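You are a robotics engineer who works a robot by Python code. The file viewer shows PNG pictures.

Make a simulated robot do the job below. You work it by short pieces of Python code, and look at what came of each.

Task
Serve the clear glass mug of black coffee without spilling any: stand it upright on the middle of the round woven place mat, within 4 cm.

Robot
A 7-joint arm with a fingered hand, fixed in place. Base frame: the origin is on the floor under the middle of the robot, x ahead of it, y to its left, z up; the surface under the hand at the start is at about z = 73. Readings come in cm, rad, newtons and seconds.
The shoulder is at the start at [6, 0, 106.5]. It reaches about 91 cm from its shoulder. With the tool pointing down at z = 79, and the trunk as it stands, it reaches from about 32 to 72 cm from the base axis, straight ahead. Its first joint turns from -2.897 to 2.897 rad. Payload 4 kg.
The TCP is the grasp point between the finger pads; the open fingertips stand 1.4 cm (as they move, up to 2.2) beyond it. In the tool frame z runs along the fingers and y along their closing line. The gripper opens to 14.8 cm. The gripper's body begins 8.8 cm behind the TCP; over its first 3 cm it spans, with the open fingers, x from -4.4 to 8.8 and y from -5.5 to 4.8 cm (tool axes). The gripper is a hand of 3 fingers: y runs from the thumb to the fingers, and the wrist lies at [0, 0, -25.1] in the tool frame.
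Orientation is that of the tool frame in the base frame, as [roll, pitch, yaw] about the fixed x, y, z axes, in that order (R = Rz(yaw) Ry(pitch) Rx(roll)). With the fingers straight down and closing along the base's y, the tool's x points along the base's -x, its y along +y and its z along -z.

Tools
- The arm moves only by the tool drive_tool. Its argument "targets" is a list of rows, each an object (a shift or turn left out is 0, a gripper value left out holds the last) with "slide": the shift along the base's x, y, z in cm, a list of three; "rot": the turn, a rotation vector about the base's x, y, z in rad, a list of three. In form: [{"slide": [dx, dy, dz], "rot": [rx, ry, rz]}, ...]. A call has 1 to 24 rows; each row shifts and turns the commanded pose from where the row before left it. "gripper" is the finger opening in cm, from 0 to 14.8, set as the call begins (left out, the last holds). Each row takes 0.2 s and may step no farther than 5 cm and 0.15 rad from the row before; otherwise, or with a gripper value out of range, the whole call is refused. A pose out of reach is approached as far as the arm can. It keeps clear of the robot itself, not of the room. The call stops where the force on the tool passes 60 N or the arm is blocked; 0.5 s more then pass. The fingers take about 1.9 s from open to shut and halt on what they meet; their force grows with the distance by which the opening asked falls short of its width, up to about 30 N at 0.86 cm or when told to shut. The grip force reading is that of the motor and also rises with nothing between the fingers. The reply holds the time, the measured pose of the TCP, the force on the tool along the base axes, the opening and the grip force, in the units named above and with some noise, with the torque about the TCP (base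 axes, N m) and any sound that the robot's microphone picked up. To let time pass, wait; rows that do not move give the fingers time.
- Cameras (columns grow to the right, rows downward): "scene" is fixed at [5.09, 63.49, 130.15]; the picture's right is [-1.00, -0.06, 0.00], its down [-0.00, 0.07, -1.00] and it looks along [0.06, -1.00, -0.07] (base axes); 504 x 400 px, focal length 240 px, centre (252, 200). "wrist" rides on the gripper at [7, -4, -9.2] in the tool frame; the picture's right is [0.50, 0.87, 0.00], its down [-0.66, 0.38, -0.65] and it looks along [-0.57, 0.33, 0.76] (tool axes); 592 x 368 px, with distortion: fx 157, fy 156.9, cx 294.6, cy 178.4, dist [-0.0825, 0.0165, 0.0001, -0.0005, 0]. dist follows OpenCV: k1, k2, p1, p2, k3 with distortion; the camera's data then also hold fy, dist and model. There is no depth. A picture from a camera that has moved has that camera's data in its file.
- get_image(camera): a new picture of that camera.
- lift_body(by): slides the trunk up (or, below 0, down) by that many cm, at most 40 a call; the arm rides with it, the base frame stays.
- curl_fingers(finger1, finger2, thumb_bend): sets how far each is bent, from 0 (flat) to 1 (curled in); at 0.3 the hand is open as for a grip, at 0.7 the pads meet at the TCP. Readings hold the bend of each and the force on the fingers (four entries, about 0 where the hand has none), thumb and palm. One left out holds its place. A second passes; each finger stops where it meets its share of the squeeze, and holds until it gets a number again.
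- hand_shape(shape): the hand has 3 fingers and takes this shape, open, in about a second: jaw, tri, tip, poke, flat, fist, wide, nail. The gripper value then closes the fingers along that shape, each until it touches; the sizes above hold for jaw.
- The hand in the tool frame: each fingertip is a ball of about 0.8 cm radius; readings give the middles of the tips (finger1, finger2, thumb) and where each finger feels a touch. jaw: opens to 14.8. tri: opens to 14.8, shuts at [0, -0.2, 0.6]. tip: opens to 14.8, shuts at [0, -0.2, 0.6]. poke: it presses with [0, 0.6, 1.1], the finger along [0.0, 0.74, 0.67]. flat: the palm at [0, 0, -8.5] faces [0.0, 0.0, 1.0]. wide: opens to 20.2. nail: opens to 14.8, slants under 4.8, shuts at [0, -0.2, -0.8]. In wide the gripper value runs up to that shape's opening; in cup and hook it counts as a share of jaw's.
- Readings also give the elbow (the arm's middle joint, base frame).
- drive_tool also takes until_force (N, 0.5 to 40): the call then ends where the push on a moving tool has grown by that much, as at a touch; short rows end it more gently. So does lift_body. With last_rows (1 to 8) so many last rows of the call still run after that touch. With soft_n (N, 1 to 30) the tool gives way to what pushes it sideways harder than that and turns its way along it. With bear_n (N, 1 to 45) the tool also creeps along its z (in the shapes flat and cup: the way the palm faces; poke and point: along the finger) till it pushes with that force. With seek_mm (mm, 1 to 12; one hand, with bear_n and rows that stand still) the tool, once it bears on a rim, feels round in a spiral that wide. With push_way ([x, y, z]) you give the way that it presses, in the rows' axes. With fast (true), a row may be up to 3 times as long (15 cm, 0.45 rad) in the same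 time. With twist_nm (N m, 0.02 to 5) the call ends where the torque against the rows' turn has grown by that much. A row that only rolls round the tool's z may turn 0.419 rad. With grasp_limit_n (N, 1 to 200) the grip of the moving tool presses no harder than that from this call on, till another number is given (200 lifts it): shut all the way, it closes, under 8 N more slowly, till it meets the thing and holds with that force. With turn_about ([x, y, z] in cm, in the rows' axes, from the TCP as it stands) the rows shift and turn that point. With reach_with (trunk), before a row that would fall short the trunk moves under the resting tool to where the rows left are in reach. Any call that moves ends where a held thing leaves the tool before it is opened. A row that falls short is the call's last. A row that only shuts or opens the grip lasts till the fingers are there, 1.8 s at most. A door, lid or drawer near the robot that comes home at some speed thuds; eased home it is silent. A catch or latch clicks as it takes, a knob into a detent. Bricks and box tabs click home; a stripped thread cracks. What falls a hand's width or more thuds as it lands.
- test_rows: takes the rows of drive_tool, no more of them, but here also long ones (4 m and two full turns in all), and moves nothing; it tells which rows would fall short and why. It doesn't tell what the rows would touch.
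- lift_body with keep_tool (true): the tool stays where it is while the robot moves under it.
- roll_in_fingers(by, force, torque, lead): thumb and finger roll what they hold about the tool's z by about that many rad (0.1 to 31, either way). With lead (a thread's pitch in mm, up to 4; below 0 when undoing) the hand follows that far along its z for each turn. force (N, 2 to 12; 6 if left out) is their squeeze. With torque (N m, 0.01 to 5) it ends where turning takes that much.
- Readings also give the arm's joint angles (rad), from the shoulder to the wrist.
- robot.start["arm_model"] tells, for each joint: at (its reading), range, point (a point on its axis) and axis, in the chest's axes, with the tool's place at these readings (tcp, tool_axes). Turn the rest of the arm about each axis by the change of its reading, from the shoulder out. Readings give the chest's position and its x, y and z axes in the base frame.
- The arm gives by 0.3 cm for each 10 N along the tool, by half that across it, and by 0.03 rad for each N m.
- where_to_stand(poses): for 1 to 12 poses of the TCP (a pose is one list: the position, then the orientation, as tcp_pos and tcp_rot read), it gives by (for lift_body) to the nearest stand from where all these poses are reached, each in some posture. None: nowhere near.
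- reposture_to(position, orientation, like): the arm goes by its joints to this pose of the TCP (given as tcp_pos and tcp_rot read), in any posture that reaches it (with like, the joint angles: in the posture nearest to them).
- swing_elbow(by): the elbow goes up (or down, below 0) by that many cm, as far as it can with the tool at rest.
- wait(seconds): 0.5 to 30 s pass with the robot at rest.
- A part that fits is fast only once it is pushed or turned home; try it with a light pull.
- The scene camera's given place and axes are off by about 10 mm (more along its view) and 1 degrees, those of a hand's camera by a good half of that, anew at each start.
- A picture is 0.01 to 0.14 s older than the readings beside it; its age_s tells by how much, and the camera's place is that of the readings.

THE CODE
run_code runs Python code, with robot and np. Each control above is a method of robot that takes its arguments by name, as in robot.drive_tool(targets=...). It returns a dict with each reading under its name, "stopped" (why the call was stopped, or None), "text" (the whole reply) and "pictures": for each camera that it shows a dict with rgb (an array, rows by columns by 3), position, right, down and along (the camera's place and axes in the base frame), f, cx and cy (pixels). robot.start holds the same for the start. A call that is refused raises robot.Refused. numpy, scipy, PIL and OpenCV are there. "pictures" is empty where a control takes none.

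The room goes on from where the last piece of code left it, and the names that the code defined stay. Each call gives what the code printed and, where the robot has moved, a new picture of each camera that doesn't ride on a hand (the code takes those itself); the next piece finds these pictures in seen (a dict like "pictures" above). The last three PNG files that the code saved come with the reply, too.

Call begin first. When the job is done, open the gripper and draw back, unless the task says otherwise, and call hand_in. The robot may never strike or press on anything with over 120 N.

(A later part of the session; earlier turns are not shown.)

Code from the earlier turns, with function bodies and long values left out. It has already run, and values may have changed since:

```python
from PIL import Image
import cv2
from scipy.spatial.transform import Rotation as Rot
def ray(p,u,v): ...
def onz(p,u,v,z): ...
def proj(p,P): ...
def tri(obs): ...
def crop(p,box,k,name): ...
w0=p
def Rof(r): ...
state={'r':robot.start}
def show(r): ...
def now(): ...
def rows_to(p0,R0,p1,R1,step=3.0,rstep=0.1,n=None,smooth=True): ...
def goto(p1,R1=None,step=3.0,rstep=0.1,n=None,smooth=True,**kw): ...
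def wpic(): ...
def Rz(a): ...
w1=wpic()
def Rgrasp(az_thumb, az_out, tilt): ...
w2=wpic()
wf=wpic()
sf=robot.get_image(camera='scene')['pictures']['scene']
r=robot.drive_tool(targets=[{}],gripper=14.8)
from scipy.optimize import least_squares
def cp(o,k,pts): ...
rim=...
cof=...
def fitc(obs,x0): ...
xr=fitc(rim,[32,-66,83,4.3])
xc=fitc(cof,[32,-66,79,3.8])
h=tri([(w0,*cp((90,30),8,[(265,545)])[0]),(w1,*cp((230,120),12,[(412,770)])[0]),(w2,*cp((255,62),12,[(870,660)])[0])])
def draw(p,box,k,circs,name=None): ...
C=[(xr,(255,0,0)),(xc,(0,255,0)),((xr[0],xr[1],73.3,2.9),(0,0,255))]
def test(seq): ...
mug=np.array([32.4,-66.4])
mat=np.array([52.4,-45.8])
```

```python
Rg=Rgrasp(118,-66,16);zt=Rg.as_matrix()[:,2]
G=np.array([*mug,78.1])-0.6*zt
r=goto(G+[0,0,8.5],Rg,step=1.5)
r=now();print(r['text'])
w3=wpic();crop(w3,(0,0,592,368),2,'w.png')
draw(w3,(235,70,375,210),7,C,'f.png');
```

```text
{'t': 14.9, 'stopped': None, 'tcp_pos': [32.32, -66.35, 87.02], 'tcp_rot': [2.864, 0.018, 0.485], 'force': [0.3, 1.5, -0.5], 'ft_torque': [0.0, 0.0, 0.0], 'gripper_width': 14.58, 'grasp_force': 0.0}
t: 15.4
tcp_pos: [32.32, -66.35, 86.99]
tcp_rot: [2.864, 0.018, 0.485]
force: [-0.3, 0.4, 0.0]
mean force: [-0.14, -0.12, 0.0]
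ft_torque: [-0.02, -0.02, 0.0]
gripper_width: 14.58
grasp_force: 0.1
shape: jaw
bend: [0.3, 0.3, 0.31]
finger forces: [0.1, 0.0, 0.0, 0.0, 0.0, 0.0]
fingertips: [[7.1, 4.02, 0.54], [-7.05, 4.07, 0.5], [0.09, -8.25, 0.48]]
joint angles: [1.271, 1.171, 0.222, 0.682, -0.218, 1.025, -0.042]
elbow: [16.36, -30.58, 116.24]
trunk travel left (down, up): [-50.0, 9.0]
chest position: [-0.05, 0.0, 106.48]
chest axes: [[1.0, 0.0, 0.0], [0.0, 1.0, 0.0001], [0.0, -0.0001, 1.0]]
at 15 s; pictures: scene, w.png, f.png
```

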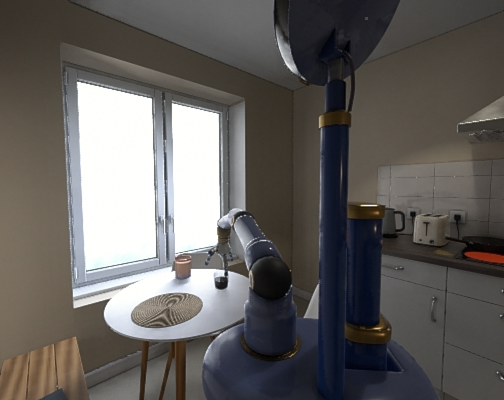

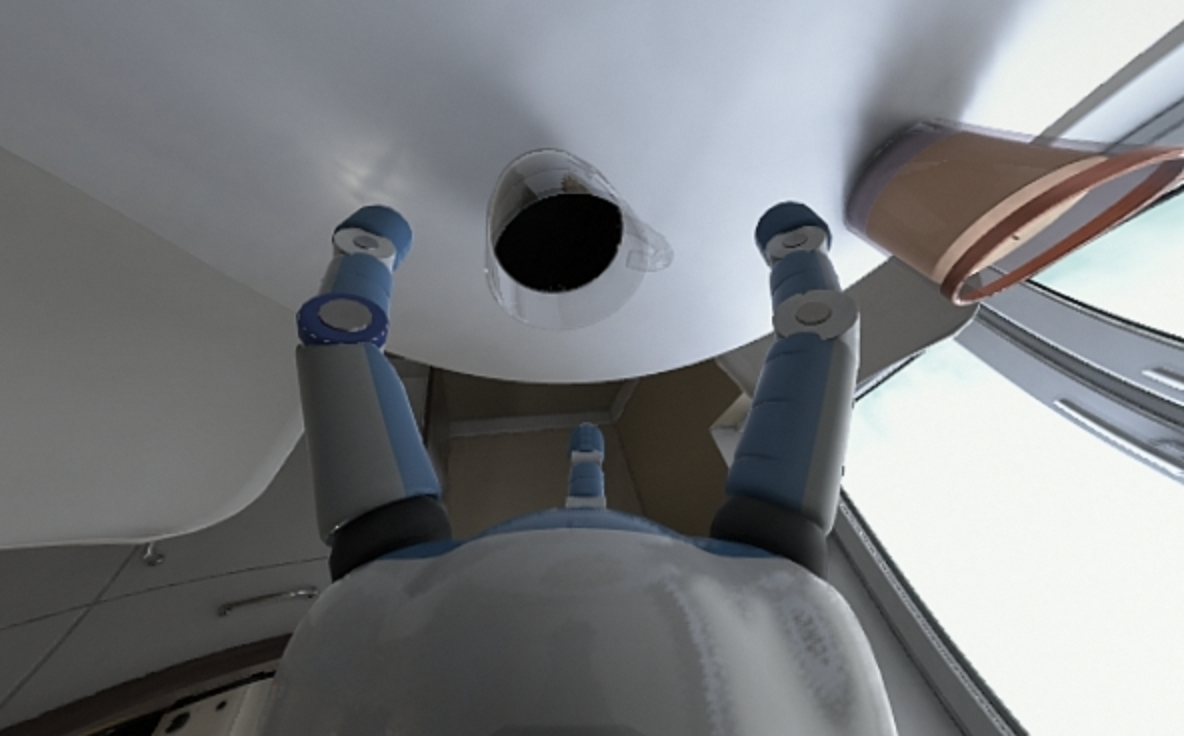

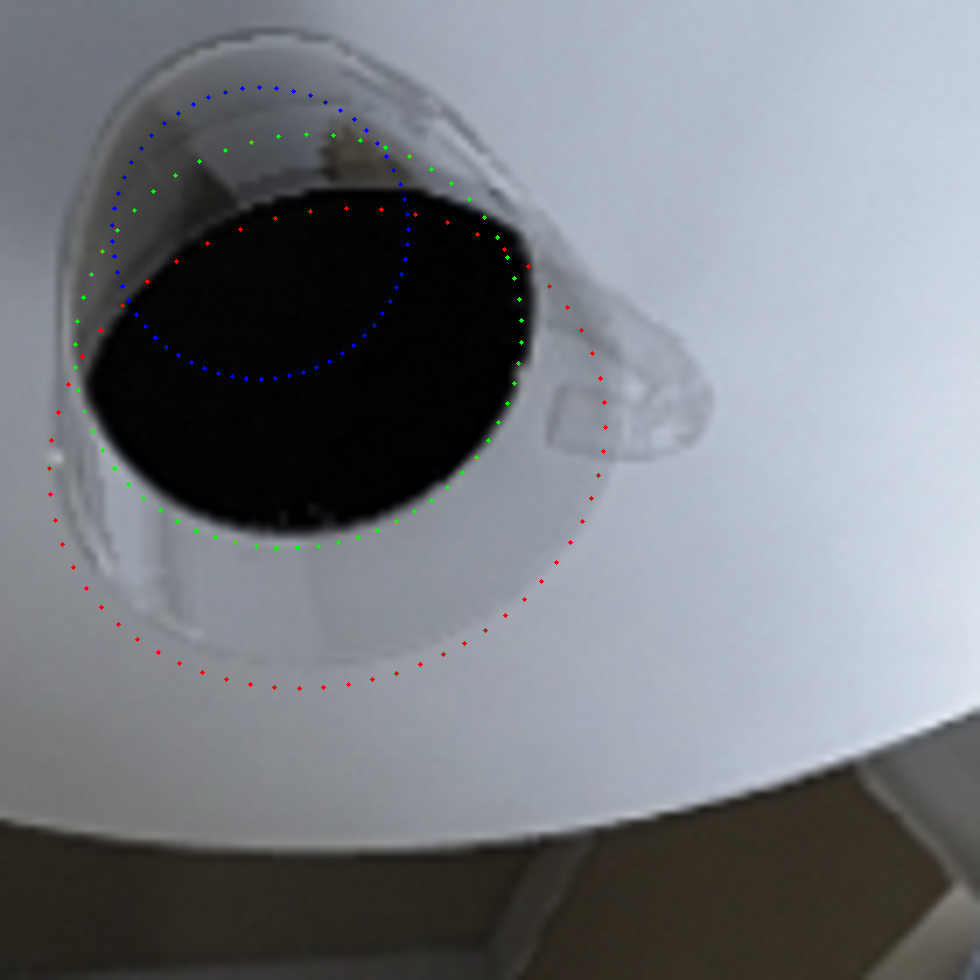

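```python
rim.append((w3,cp((235,70),7,[(70,520),(115,590),(200,642),(310,662),(420,645),(520,595),(590,520),(130,300),(200,232),(280,198),(370,188),(450,200),(515,232)])))
cof.append((w3,cp((235,70),7,[(88,395),(130,465),(200,518),(290,535),(380,520),(470,460),(520,375),(535,290)])))
def adj(p,c):
    B=np.stack([p['right'],p['down'],p['along']],1)
    B2=B@Rot.from_rotvec(c[3:6]).as_matrix()
    q=dict(p);q['position']=np.array(p['position'])+B@c[:3];q['right'],q['down'],q['along']=B2.T
    return q
mato=[(w0,246,186),(w1,380.6,156.5)]
def f(x):
    c=x[:6];res=[]
    for obs,z,rr in((rim,x[8],x[9]),(cof,x[10],x[11])):
        for p,pts in obs:
            q=adj(p,c)
            res+=[(np.linalg.norm(onz(q,u,v,z)[:2]-x[6:8])-rr)/0.15 for u,v in pts]
    for p,u,v in mato: res+=list((proj(adj(p,c),x[12:15])[0]-[u,v])/0.7)
    res+=list(c[:3]/0.35)+list(c[3:]/0.008)+[(x[14]-73.3)/0.6]
    return res
s=least_squares(f,[0]*6+[32.4,-66.4,81.6,4.1,78,3.75,52.4,-45.8,73.3]);print(s.x.round(3),np.std(s.fun))
print(np.sqrt(np.diag(np.linalg.inv(s.jac.T@s.jac))).round(3))
X=s.x;cal=X[:6]
r=state['r'];T=np.array(r['tcp_pos'])+Rof(r).apply(r['fingertips'])
print(proj(w3,T),proj(adj(w3,cal),T))
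im=np.array(Image.fromarray(w3['rgb']).crop((140,80,440,260)).resize((1200,720),Image.BICUBIC))
for q,col in((w3,(255,0,0)),(adj(w3,cal),(0,255,0))):
    for P,(u,v) in zip(T,proj(q,T)):
        cv2.circle(im,(int((u+.5-140)*4),int((v+.5-80)*4)),int(4*157*0.8/((P-q['position'])@q['along'])),col,1)
Image.fromarray(im).save('w.png')
```

```text
[ 3.8100e-01  3.1100e-01 -6.0500e-01 -7.0000e-03 -3.0000e-03  7.0000e-03
  3.2777e+01 -6.6892e+01  8.1317e+01  4.2400e+00  7.7734e+01  3.9550e+00
  5.3387e+01 -4.5686e+01  7.3242e+01] 0.6001398754172739
[0.149 0.234 0.213 0.004 0.006 0.005 0.074 0.154 0.367 0.048 0.385 0.049
 0.659 0.267 0.591]
[[396.67789014 128.32133404]
 [293.9493785  228.59645282]
 [188.67799047 127.62409922]] [[386.62371574 124.64361898]
 [291.56096967 223.32552435]
 [189.33449438 125.77777435]]
at 15 s; pictures: w.png
```

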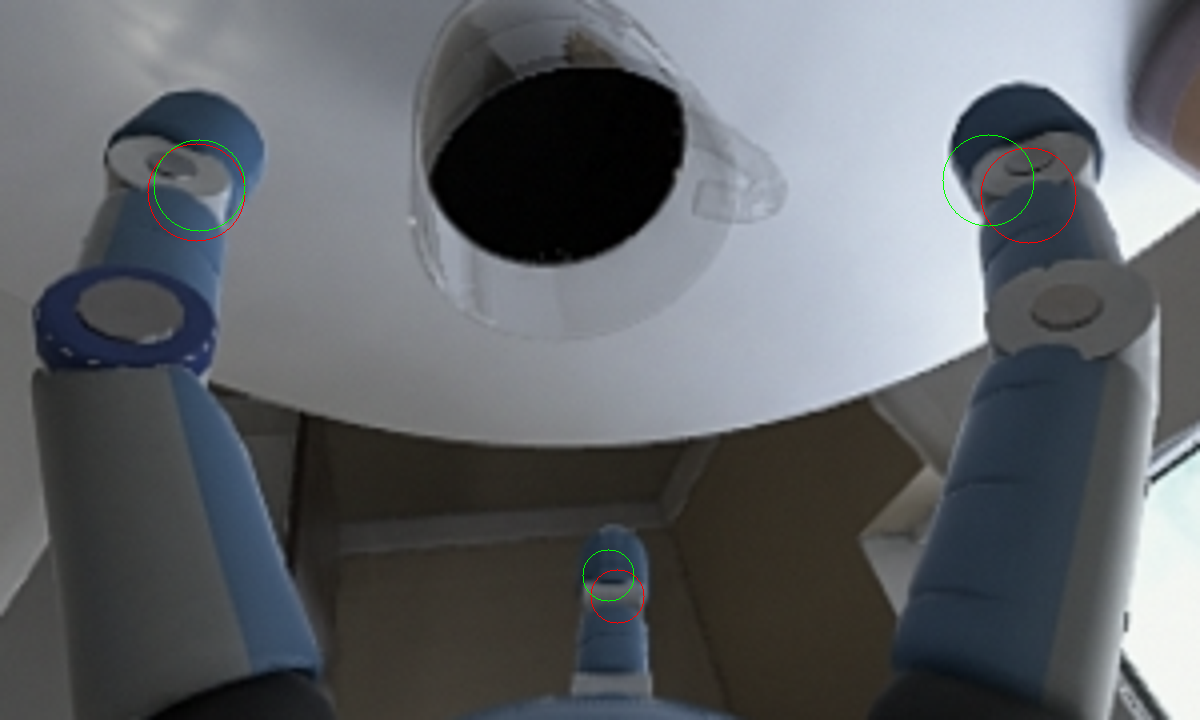

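```python
tp=cp((140,80),4,[(1025,156),(613,558),(192,163)])
ft=np.array(r['fingertips']);R3=Rof(r);P3=np.array(r['tcp_pos'])
def f2(x):
    res=f(x[:15]);q=adj(w3,x[:6])
    t=ft.copy();t[:,2]+=x[15];t[:,:2]*=1+x[16]/8.2
    res+=list(((proj(q,P3+R3.apply(t))-np.array(tp))/1.5).ravel())+[x[15]/0.7,x[16]/0.3]
    return res
s=least_squares(f2,list(X)+[0,0]);print(s.x.round(2).tolist(),np.std(s.fun),s.fun[-8:].round(1))
X2=s.x;cal=X2[:6]
```

```text
[0.18, 0.36, -0.46, -0.0, -0.0, 0.01, 32.68, -66.82, 81.35, 4.2, 77.79, 3.91, 53.32, -45.78, 73.19, 0.48, 0.46] 0.6941089641661562 [-2.  -0.3  0.2  2.3 -0.3 -0.4  0.7  1.5]
at 15 s; pictures: none, as the robot has not moved
```

```python
mug=np.array([32.65,-66.75])
G=np.array([*mug,78.0])-0.6*zt
print(G,test([(G,Rg)]))
r=goto(G+[0,0,6],Rg,step=1.0)
r=goto(G,Rg,step=0.6,smooth=False,until_force=4)
if not r['stopped']:
    r=robot.drive_tool(targets=[{}],gripper=11.0)
r=now();print(r['text'])
w4=wpic();crop(w4,(120,50,470,330),3,'w.png')
sf=robot.get_image(camera='scene')['pictures']['scene'];crop(sf,(195,225,255,300),12,'s.png')
```

```text
[ 32.58273291 -66.59891565  78.57675702] every row is in reach
fingertips at the last pose, as now bent (base frame): [[40.8, -66.9, 79.1], [28.2, -73.5, 79.5], [28.9, -59.8, 76.0]]
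{'t': 16.4, 'stopped': None, 'tcp_pos': [32.44, -66.63, 84.62], 'tcp_rot': [2.865, 0.018, 0.485], 'force': [0.5, 0.2, -0.5], 'ft_torque': [0.02, -0.03, -0.03], 'gripper_width': 14.58, 'grasp_force': 0.1}
{'t': 19.2, 'stopped': None, 'tcp_pos': [32.66, -66.7, 78.53], 'tcp_rot': [2.865, 0.018, 0.485], 'force': [0.1, -0.1, -0.3], 'ft_torque': [0.0, 0.01, 0.02], 'gripper_width': 14.58, 'grasp_force': 0.0}
t: 21.0
tcp_pos: [32.66, -66.7, 78.55]
tcp_rot: [2.864, 0.018, 0.485]
force: [0.3, 0.3, 0.3]
mean force: [-0.01, -0.35, -0.13]
ft_torque: [0.01, 0.02, -0.02]
gripper_width: 10.85
grasp_force: 0.0
shape: jaw
bend: [0.4, 0.41, 0.41]
finger forces: [0.1, 0.1, 0.0, 0.0, 0.0, 0.0]
fingertips: [[5.41, 3.21, 0.56], [-5.35, 3.06, 0.57], [0.04, -6.38, 0.51]]
joint angles: [1.257, 1.325, 0.202, 0.632, -0.218, 0.922, -0.044]
elbow: [17.09, -31.43, 111.39]
trunk travel left (down, up): [-50.0, 9.0]
chest position: [-0.05, 0.0, 106.48]
chest axes: [[1.0, 0.0, 0.0], [0.0, 1.0, 0.0001], [0.0, -0.0001, 1.0]]
at 21 s; pictures: scene, w.png, s.png
```

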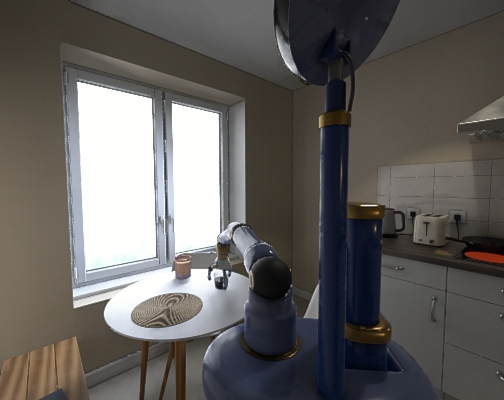

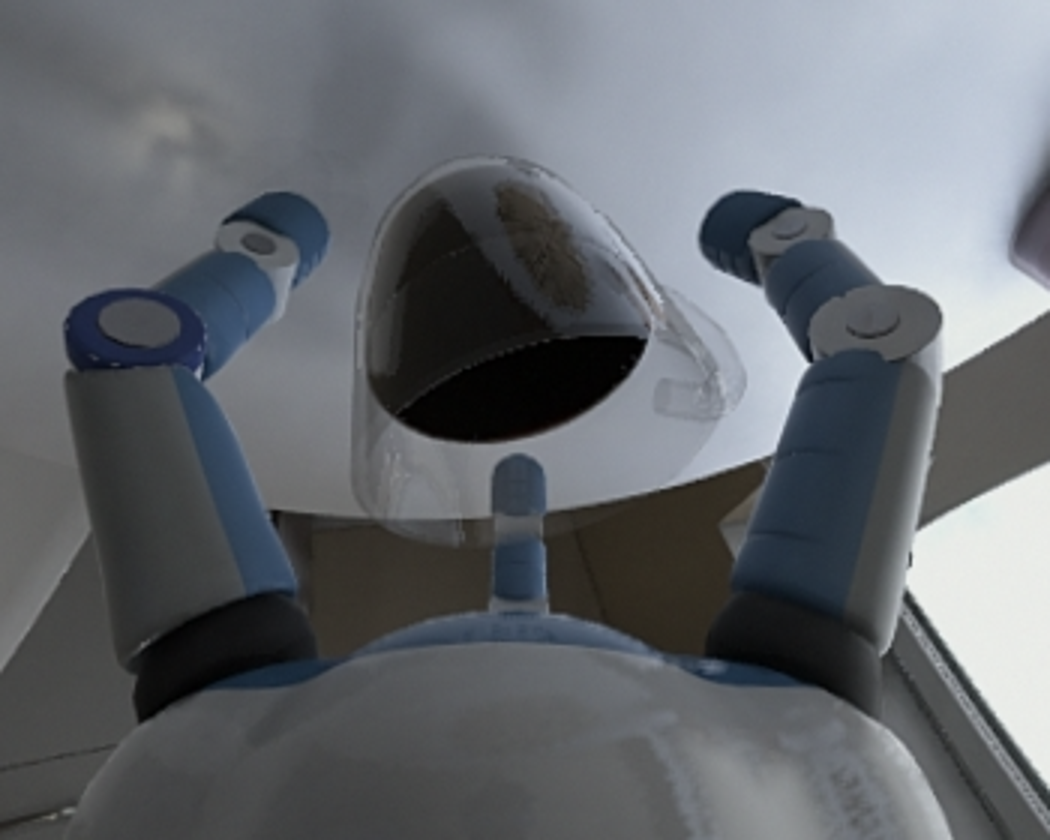

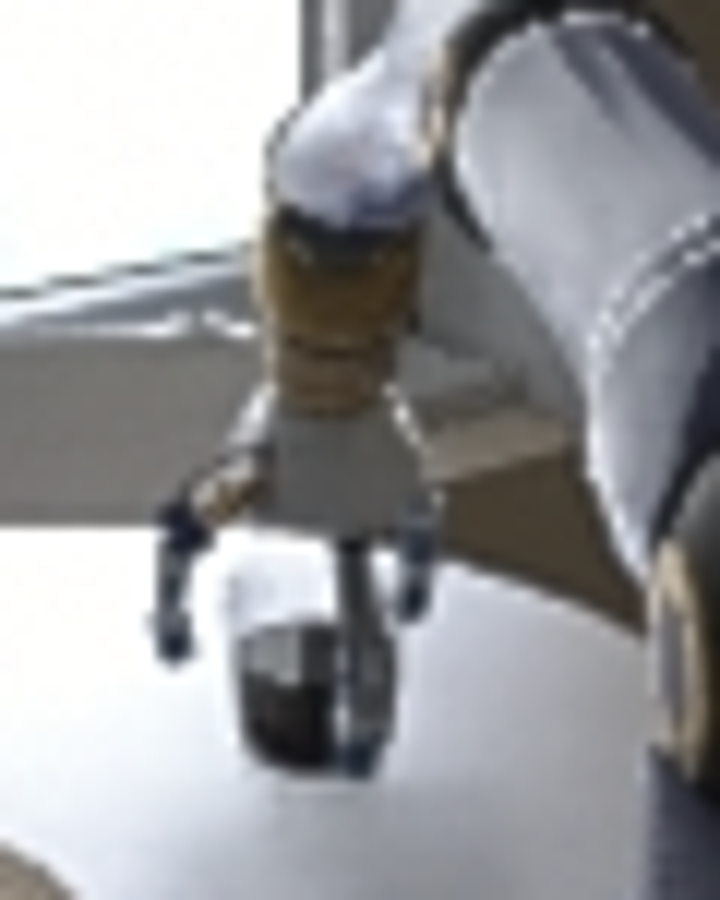

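```python
r=robot.drive_tool(targets=[{}]*6,gripper=0,grasp_limit_n=5)
print(r['text'])
r=now();print(r['text'])
w5=wpic();crop(w5,(120,50,470,330),3,'w.png')
```

```text
t: 23.8
tcp_pos: [32.65, -66.7, 78.54]
tcp_rot: [2.865, 0.018, 0.486]
force: [0.6, 0.9, 0.3]
mean force: [-0.21, -0.02, -0.18]
ft_torque: [0.01, 0.03, 0.02]
gripper_width: 7.93
grasp_force: 5.1
shape: jaw
bend: [0.5, 0.5, 0.47]
finger forces: [3.9, 4.2, 0.1, 0.1, 4.3, 0.0]
fingertips: [[3.94, 2.34, 0.5], [-3.91, 2.29, 0.62], [0.06, -4.99, 0.64]]
touch: [[3.43, 2.01, 0.54], [-3.46, 1.91, 0.46], [-0.01, -4.48, 0.61]]
joint angles: [1.257, 1.325, 0.202, 0.63, -0.218, 0.923, -0.044]
elbow: [16.88, -31.71, 111.29]
joints allow a turn about the tool's z of: [3.316, -3.142]
trunk travel left (down, up): [-50.0, 9.0]
chest position: [-0.05, -0.01, 106.48]
chest axes: [[1.0, 0.0, 0.0], [0.0, 1.0, 0.0002], [0.0, -0.0002, 1.0]]
t: 24.4
tcp_pos: [32.65, -66.7, 78.54]
tcp_rot: [2.865, 0.018, 0.486]
force: [-0.8, -0.4, -1.0]
mean force: [-0.46, -0.17, -0.63]
ft_torque: [0.02, 0.02, 0.0]
gripper_width: 7.93
grasp_force: 5.3
shape: jaw
bend: [0.5, 0.5, 0.47]
finger forces: [4.0, 4.2, 0.0, 0.0, 4.4, 0.0]
fingertips: [[3.94, 2.34, 0.5], [-3.91, 2.29, 0.62], [0.06, -4.99, 0.64]]
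touch: [[3.42, 2.02, 0.45], [-3.47, 1.83, 0.56], [0.04, -4.44, 0.66]]
joint angles: [1.257, 1.325, 0.202, 0.63, -0.218, 0.923, -0.044]
elbow: [16.88, -31.71, 111.29]
trunk travel left (down, up): [-50.0, 9.0]
chest position: [-0.05, -0.01, 106.48]
chest axes: [[1.0, 0.0, 0.0], [0.0, 1.0, 0.0002], [0.0, -0.0002, 1.0]]
at 24 s; pictures: scene, w.png
```

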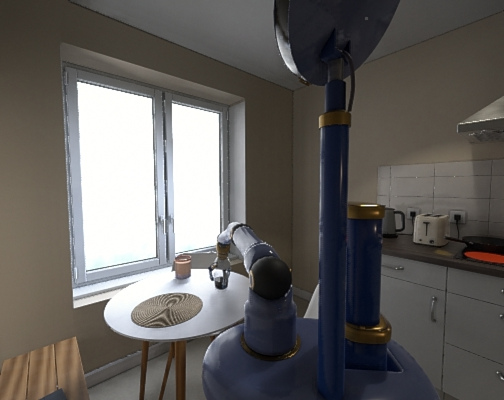

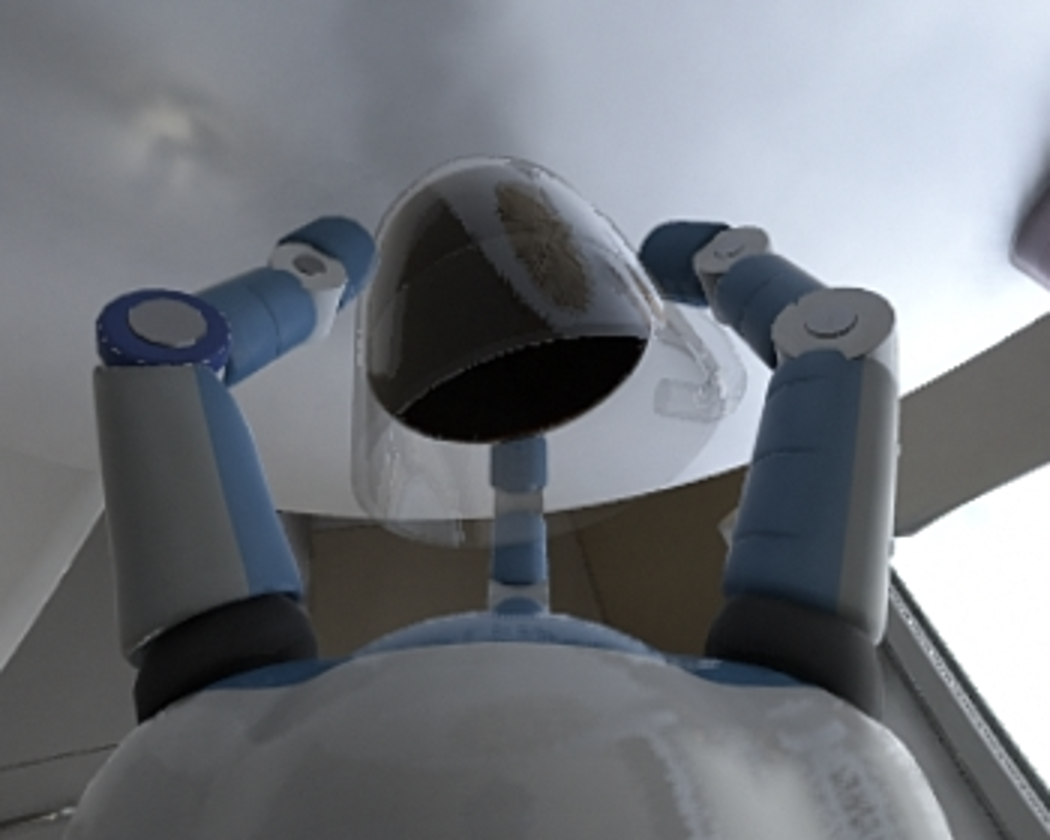

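```python
def brief(r):
    print({k:r.get(k) for k in ['t','stopped','tcp_pos','tcp_rot','mean force','ft_torque','gripper_width','grasp_force','finger forces','fingertips','touch']})
r=robot.drive_tool(targets=[{}]*5,gripper=0,grasp_limit_n=16)
r=now();brief(r)
w6=wpic();crop(w6,(120,50,470,330),3,'f.png')
if min(np.array(r['finger forces'])[[0,1,4]])>6:
    r=goto(np.array(r['tcp_pos'])+[0,0,1.5],n=8)
    r=now();brief(r)
w7=wpic();crop(w7,(120,50,470,330),3,'w.png')
```

```text
{'t': 25.9, 'stopped': None, 'tcp_pos': [32.66, -66.7, 78.51], 'tcp_rot': [2.868, 0.018, 0.487], 'mean force': [0.43, -0.61, -0.04], 'ft_torque': [0.07, 0.02, -0.01], 'gripper_width': 7.74, 'grasp_force': 15.9, 'finger forces': [13.8, 13.5, 0.0, 0.1, 14.2, 0.0], 'fingertips': [[3.75, 2.14, 0.58], [-3.79, 2.25, 0.58], [0.06, -4.99, 0.64]], 'touch': [[3.4, 1.95, 0.45], [-3.51, 1.83, 0.34], [0.03, -4.51, 0.58]]}
{'t': 27.8, 'stopped': None, 'tcp_pos': [32.75, -66.69, 80.11], 'tcp_rot': [2.867, 0.017, 0.485], 'force': [-0.3, 0.7, -4.7], 'ft_torque': [0.0, 0.05, -0.03], 'gripper_width': 7.68, 'grasp_force': 15.9}
{'t': 28.4, 'stopped': None, 'tcp_pos': [32.75, -66.68, 80.09], 'tcp_rot': [2.867, 0.017, 0.485], 'mean force': [0.17, 0.0, -4.45], 'ft_torque': [-0.01, 0.03, 0.0], 'gripper_width': 7.68, 'grasp_force': 16.1, 'finger forces': [14.4, 14.5, 0.0, 0.0, 17.6, 0.0], 'fingertips': [[3.59, 2.27, 0.69], [-3.69, 2.29, 0.48], [0.06, -4.99, 0.64]], 'touch': [[3.22, 1.92, 0.54], [-3.15, 1.93, 0.53], [0.01, -4.44, 0.68]]}
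at 29 s; pictures: scene, f.png, w.png
```

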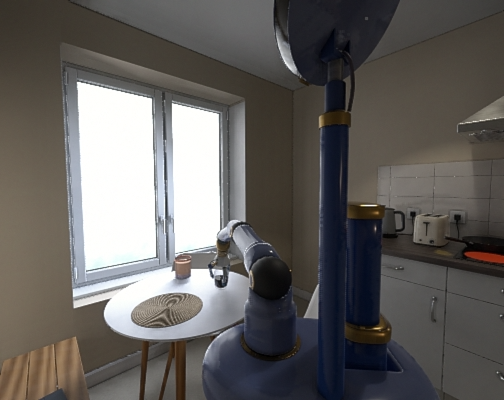

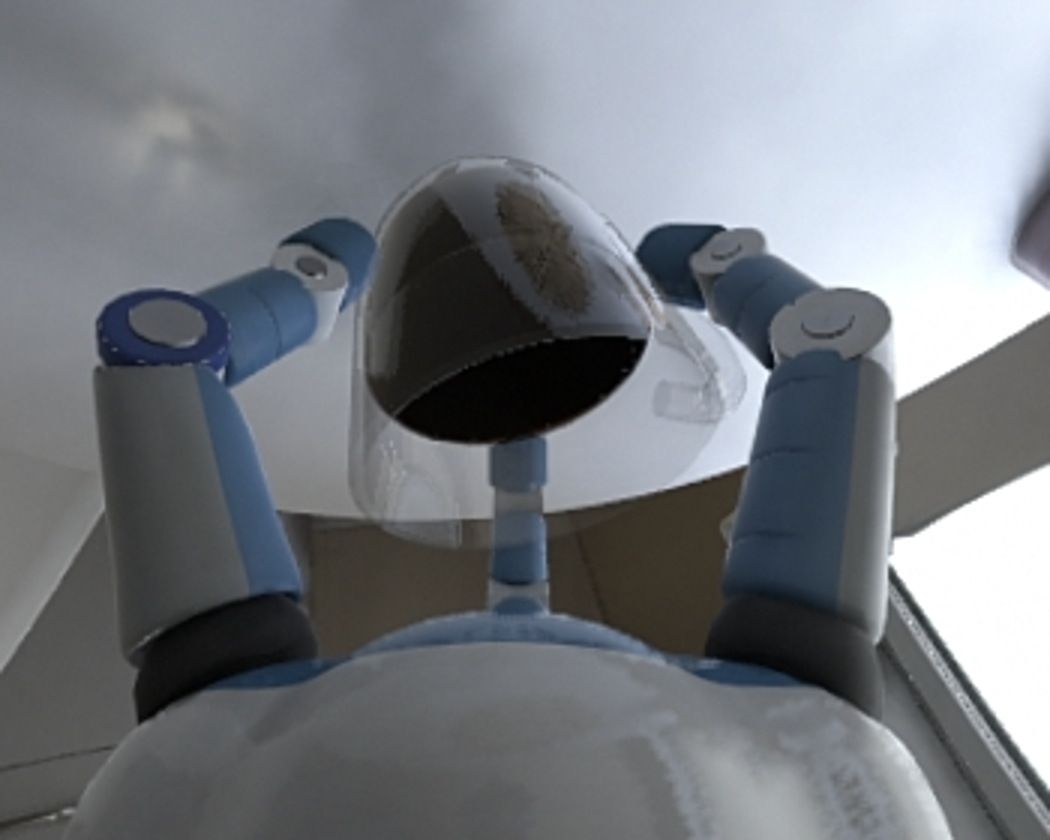

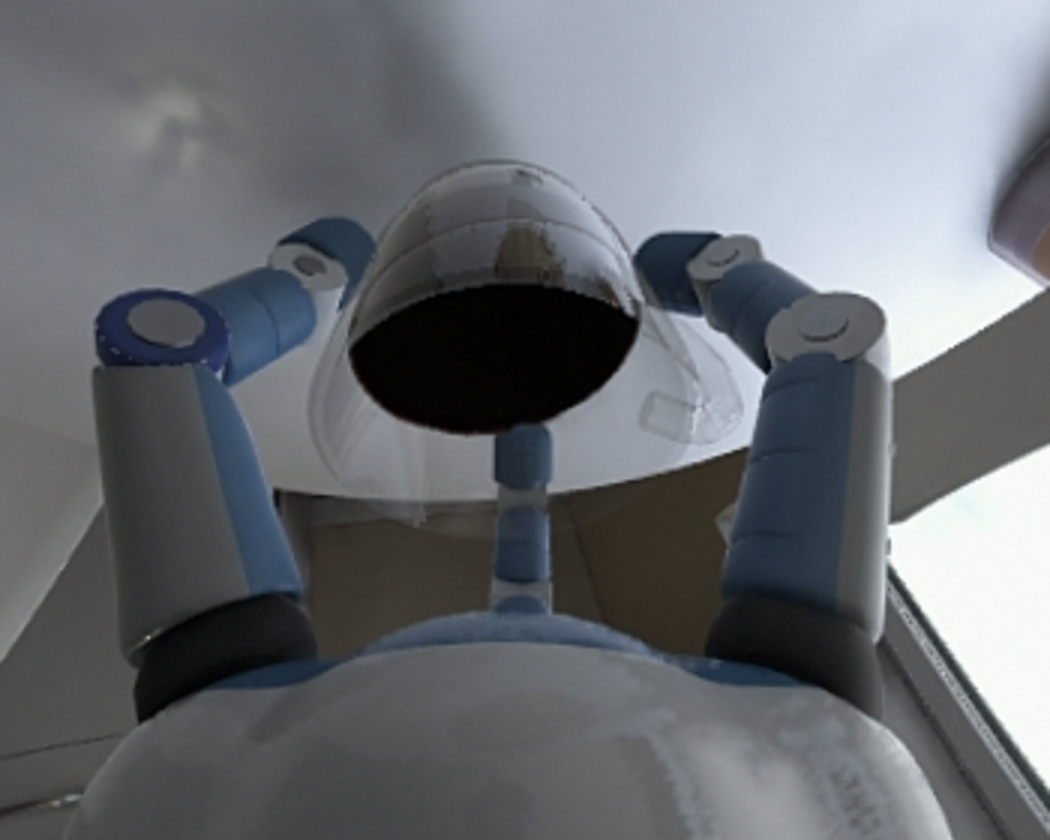

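```python
w8=wpic()
im=Image.fromarray(w8['rgb']).crop((210,95,380,240)).resize((170*7,145*7),Image.BICUBIC)
a=np.array(im).astype(float);a=np.clip((a-20)*1.7,0,255).astype(np.uint8);Image.fromarray(a).save('w.png')
sf=robot.get_image(camera='scene')['pictures']['scene'];crop(sf,(195,235,255,300),14,'s.png')
print(np.abs(w8['rgb'].astype(float)-w7['rgb'])[100:230,220:370].mean())
```

```text
9.439965811965813
at 29 s; pictures: w.png, s.png
```

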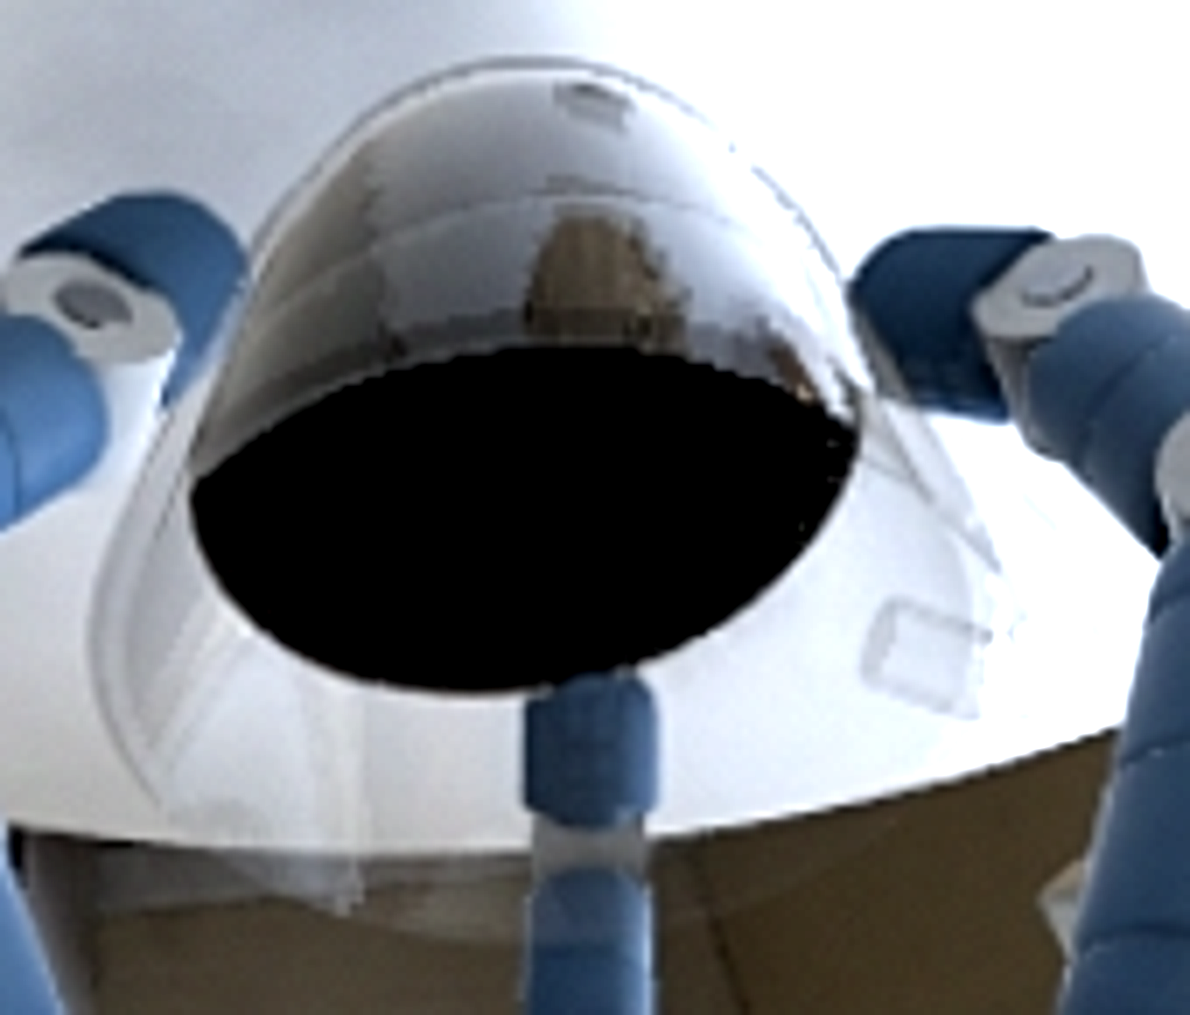

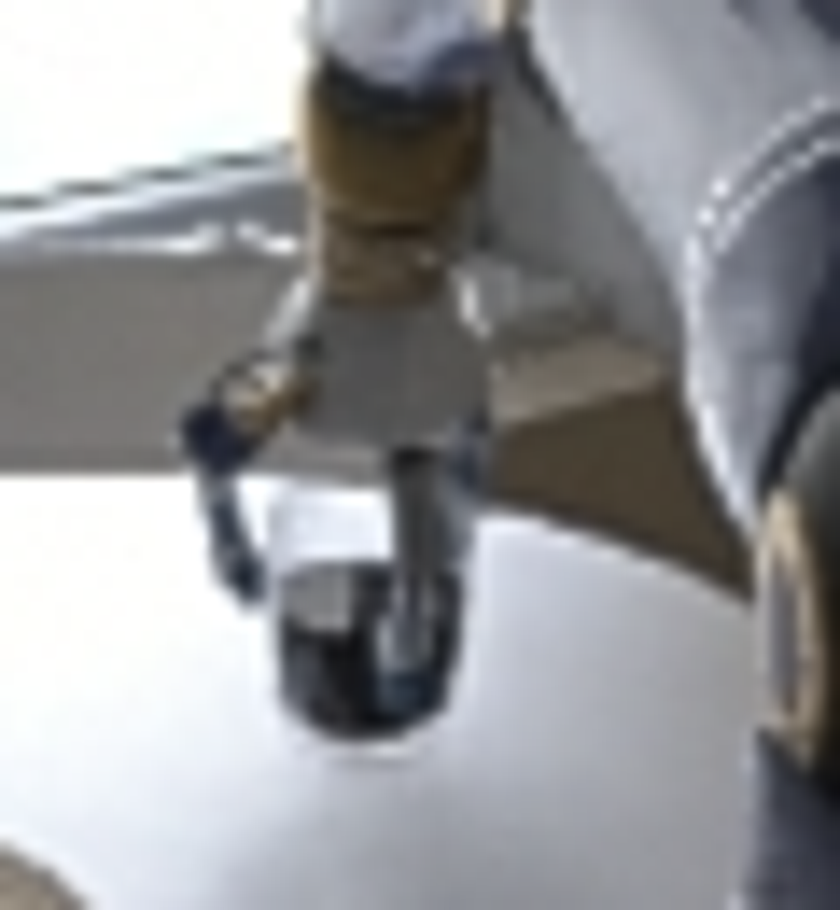

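```python
def fitrim(p,pts,c0,rad=4.2):
    q=adj(p,cal);o=q['position'];D=[ray(q,u,v) for u,v in pts]
    def f(x):
        n=np.array([x[3],x[4],1]);n/=np.linalg.norm(n)
        return [np.linalg.norm(o+d*((x[:3]-o)@n)/(d@n)-x[:3])-rad for d in D]
    s=least_squares(f,[*c0,0,0]);x=s.x;n=np.array([x[3],x[4],1]);n/=np.linalg.norm(n)
    print('rim centre',x[:3].round(2),'axis',n.round(3),'tilt',np.degrees(np.arccos(n[2])).round(1),'az',np.degrees(np.arctan2(n[1],n[0])).round(),'res',np.std(s.fun).round(3))
    return x[:3],n
pts8=cp((210,95),7,[(195,482),(280,415),(380,370),(480,350),(580,346),(680,358),(780,392),(850,425),(100,640),(115,730),(165,805),(260,875),(350,912),(480,940),(680,925),(800,885),(910,800),(975,710),(985,630),(130,540)])
c8,n8=fitrim(w8,pts8,[32.6,-66,83])
pts6=cp((120,50),3,[(395,415),(430,385),(480,358),(540,342),(600,335),(645,340),(350,480),(365,518),(410,540),(470,548),(560,540),(640,512),(690,470),(715,425)])
c6,n6=fitrim(w6,pts6,[32.6,-66,81.4])
r=state['r'];Rn=Rof(r)
print('tool -z',-Rn.as_matrix()[:,2],'rim in tool',Rn.inv().apply(c8-r['tcp_pos']),Rn.inv().apply(n8))
```

```text
rim centre [ 32.35 -65.92  82.62] axis [-0.098  0.196  0.976] tilt 12.7 az 117.0 res 0.032
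rim centre [ 32.49 -66.6   81.73] axis [-0.032  0.034  0.999] tilt 2.7 az 133.0 res 0.095
tool -z [-0.11193933  0.24751217  0.96239665] rim in tool [-0.04198904 -0.1358124  -2.66971095] [-0.01173638  0.05337077 -0.99850579]
at 29 s; pictures: none, as the robot has not moved
```

```python
n=n8-0.4*(n6-[0,0,1]);n/=np.linalg.norm(n)
ax=np.cross(n,[0,0,1]);ang=np.arcsin(np.linalg.norm(ax));print(np.degrees(ang))
Rup=Rot.from_rotvec(ax/np.linalg.norm(ax)*ang)*Rn
P1=np.array([33.5,-59.3,83.0])
t=test([(P1,Rup),([53.3,-45.8,83],Rup),([53.3,-45.8,78.5],Rup),([53.3,-45.8,92],Rup)]);print(t)
if 'row 1' not in t:
    r=goto(P1,Rup,n=20)
    r=now();brief(r)
def zoomw(p,name):
    im=Image.fromarray(p['rgb']).crop((210,95,380,240)).resize((170*7,145*7),Image.BICUBIC)
    a=np.array(im).astype(float);a=np.clip((a-20)*1.35,0,255).astype(np.uint8);Image.fromarray(a).save(name)
w9=wpic();zoomw(w9,'w.png')
sf=robot.get_image(camera='scene')['pictures']['scene'];crop(sf,(190,235,250,300),14,'s.png')
```

```text
11.667310695034777
every row is in reach
fingertips at the last pose, as now bent (base frame): [[57.5, -46.1, 91.6], [51.1, -49.5, 91.8], [50.9, -41.4, 91.1]]
{'t': 33.0, 'stopped': None, 'tcp_pos': [33.37, -59.37, 82.9], 'tcp_rot': [3.063, 0.006, 0.488], 'force': [0.3, -0.2, -4.2], 'ft_torque': [0.0, 0.02, 0.02], 'gripper_width': 7.68, 'grasp_force': 15.9}
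{'t': 33.5, 'stopped': None, 'tcp_pos': [33.35, -59.38, 82.91], 'tcp_rot': [3.063, 0.006, 0.488], 'mean force': [-0.11, -0.3, -4.8], 'ft_torque': [0.03, 0.01, 0.01], 'gripper_width': 7.68, 'grasp_force': 15.9, 'finger forces': [14.5, 14.5, 0.0, 0.0, 17.0, 0.0], 'fingertips': [[3.59, 2.27, 0.69], [-3.69, 2.29, 0.48], [0.06, -4.99, 0.64]], 'touch': [[3.17, 2.02, 0.48], [-3.18, 2.0, 0.48], [-0.02, -4.56, 0.6]]}
at 33 s; pictures: scene, w.png, s.png
```

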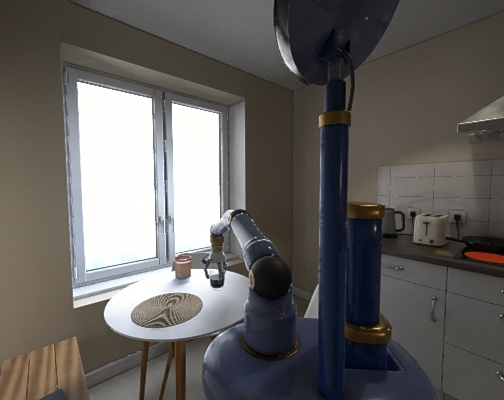

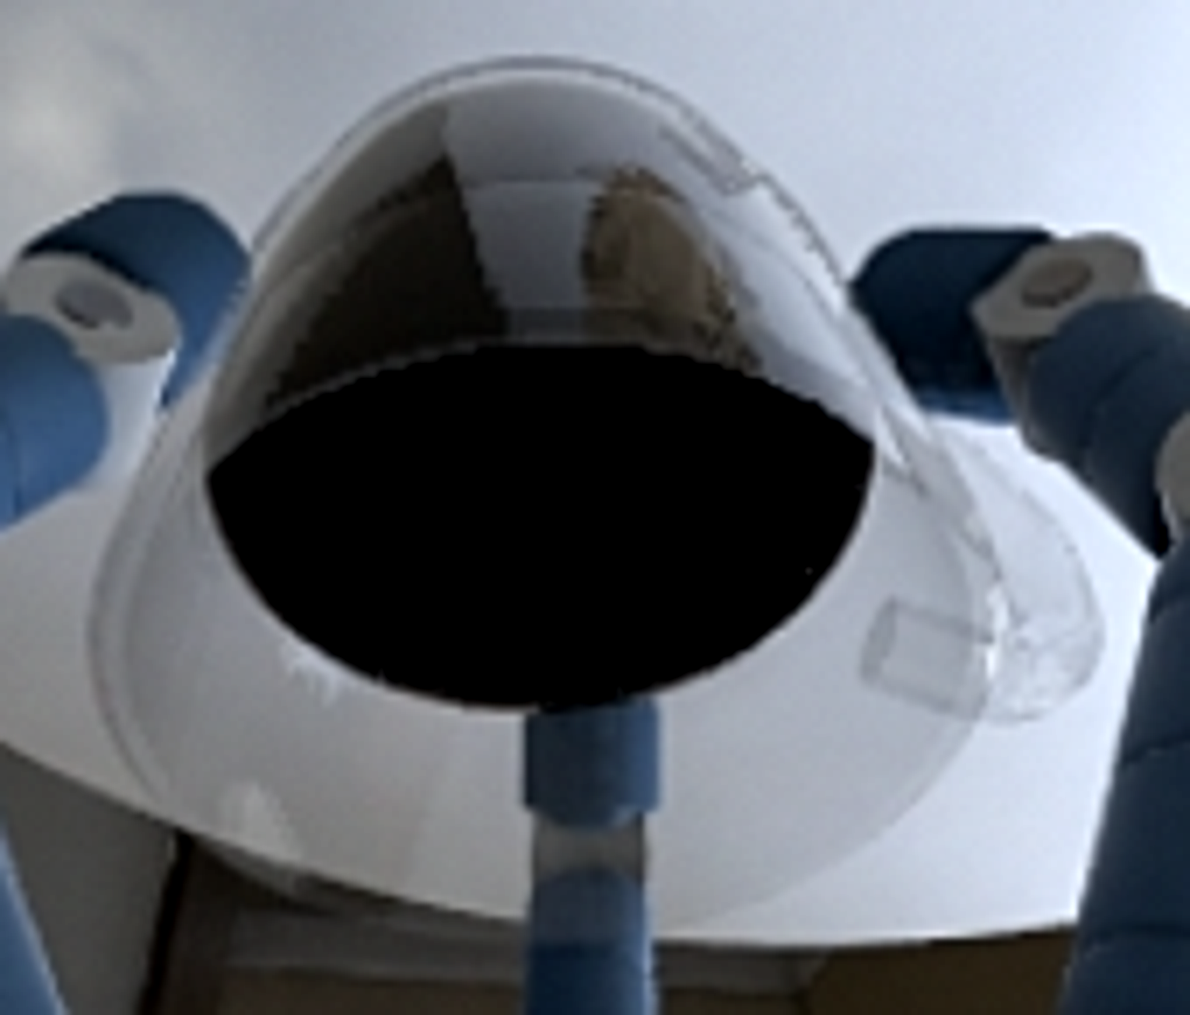

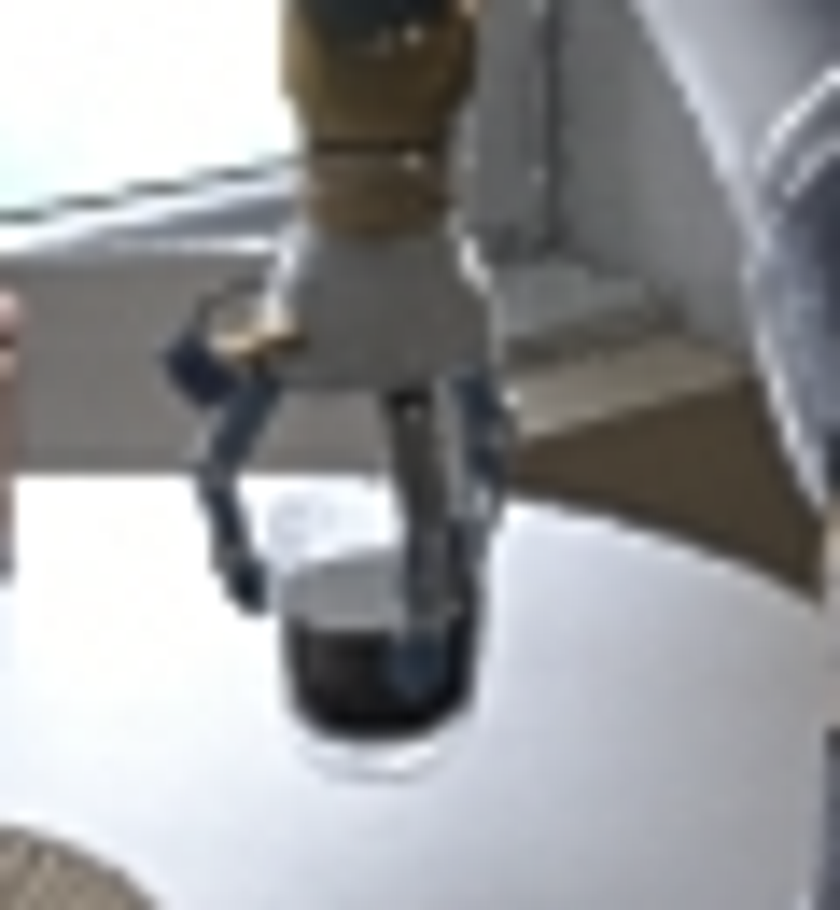

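```python
r=goto([43,-52.5,83.0],Rup,n=20)
r=now();brief(r)
wa=wpic();crop(wa,(0,0,592,368),2,'f.png')
if not r['stopped'] and r['mean force'][2]<-3.5:
    r=goto([53.1,-45.8,83.0],Rup,n=20)
    r=now();brief(r)
wb=wpic();crop(wb,(0,0,592,368),2,'w.png')
sf=robot.get_image(camera='scene')['pictures']['scene'];crop(sf,(110,230,250,350),8,'s.png')
```

```text
{'t': 37.7, 'stopped': None, 'tcp_pos': [43.1, -52.31, 83.09], 'tcp_rot': [3.076, 0.014, 0.487], 'force': [0.3, -0.4, -5.0], 'ft_torque': [0.01, 0.01, -0.04], 'gripper_width': 7.68, 'grasp_force': 16.0}
{'t': 38.2, 'stopped': None, 'tcp_pos': [43.07, -52.33, 83.08], 'tcp_rot': [3.073, 0.014, 0.485], 'mean force': [0.18, 0.18, -4.73], 'ft_torque': [0.0, 0.02, 0.02], 'gripper_width': 7.68, 'grasp_force': 16.0, 'finger forces': [14.5, 14.6, 0.1, 0.1, 17.0, 0.0], 'fingertips': [[3.59, 2.27, 0.69], [-3.69, 2.29, 0.48], [0.06, -4.99, 0.64]], 'touch': [[3.11, 2.03, 0.54], [-3.15, 2.02, 0.51], [0.0, -4.47, 0.64]]}
{'t': 42.6, 'stopped': None, 'tcp_pos': [53.17, -45.75, 83.06], 'tcp_rot': [3.071, 0.008, 0.488], 'force': [-0.1, 0.2, -4.5], 'ft_torque': [0.01, 0.03, 0.03], 'gripper_width': 7.68, 'grasp_force': 16.2}
{'t': 43.1, 'stopped': None, 'tcp_pos': [53.17, -45.74, 83.07], 'tcp_rot': [3.069, 0.006, 0.487], 'mean force': [-0.38, -0.01, -4.4], 'ft_torque': [-0.01, 0.04, 0.0], 'gripper_width': 7.68, 'grasp_force': 16.1, 'finger forces': [14.5, 14.5, 0.0, 0.0, 17.8, 0.0], 'fingertips': [[3.59, 2.27, 0.69], [-3.56, 2.23, 0.43], [0.06, -4.99, 0.64]], 'touch': [[3.19, 1.96, 0.53], [-3.2, 1.95, 0.52], [0.01, -4.5, 0.59]]}
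at 43 s; pictures: scene, f.png, w.png, s.png
```

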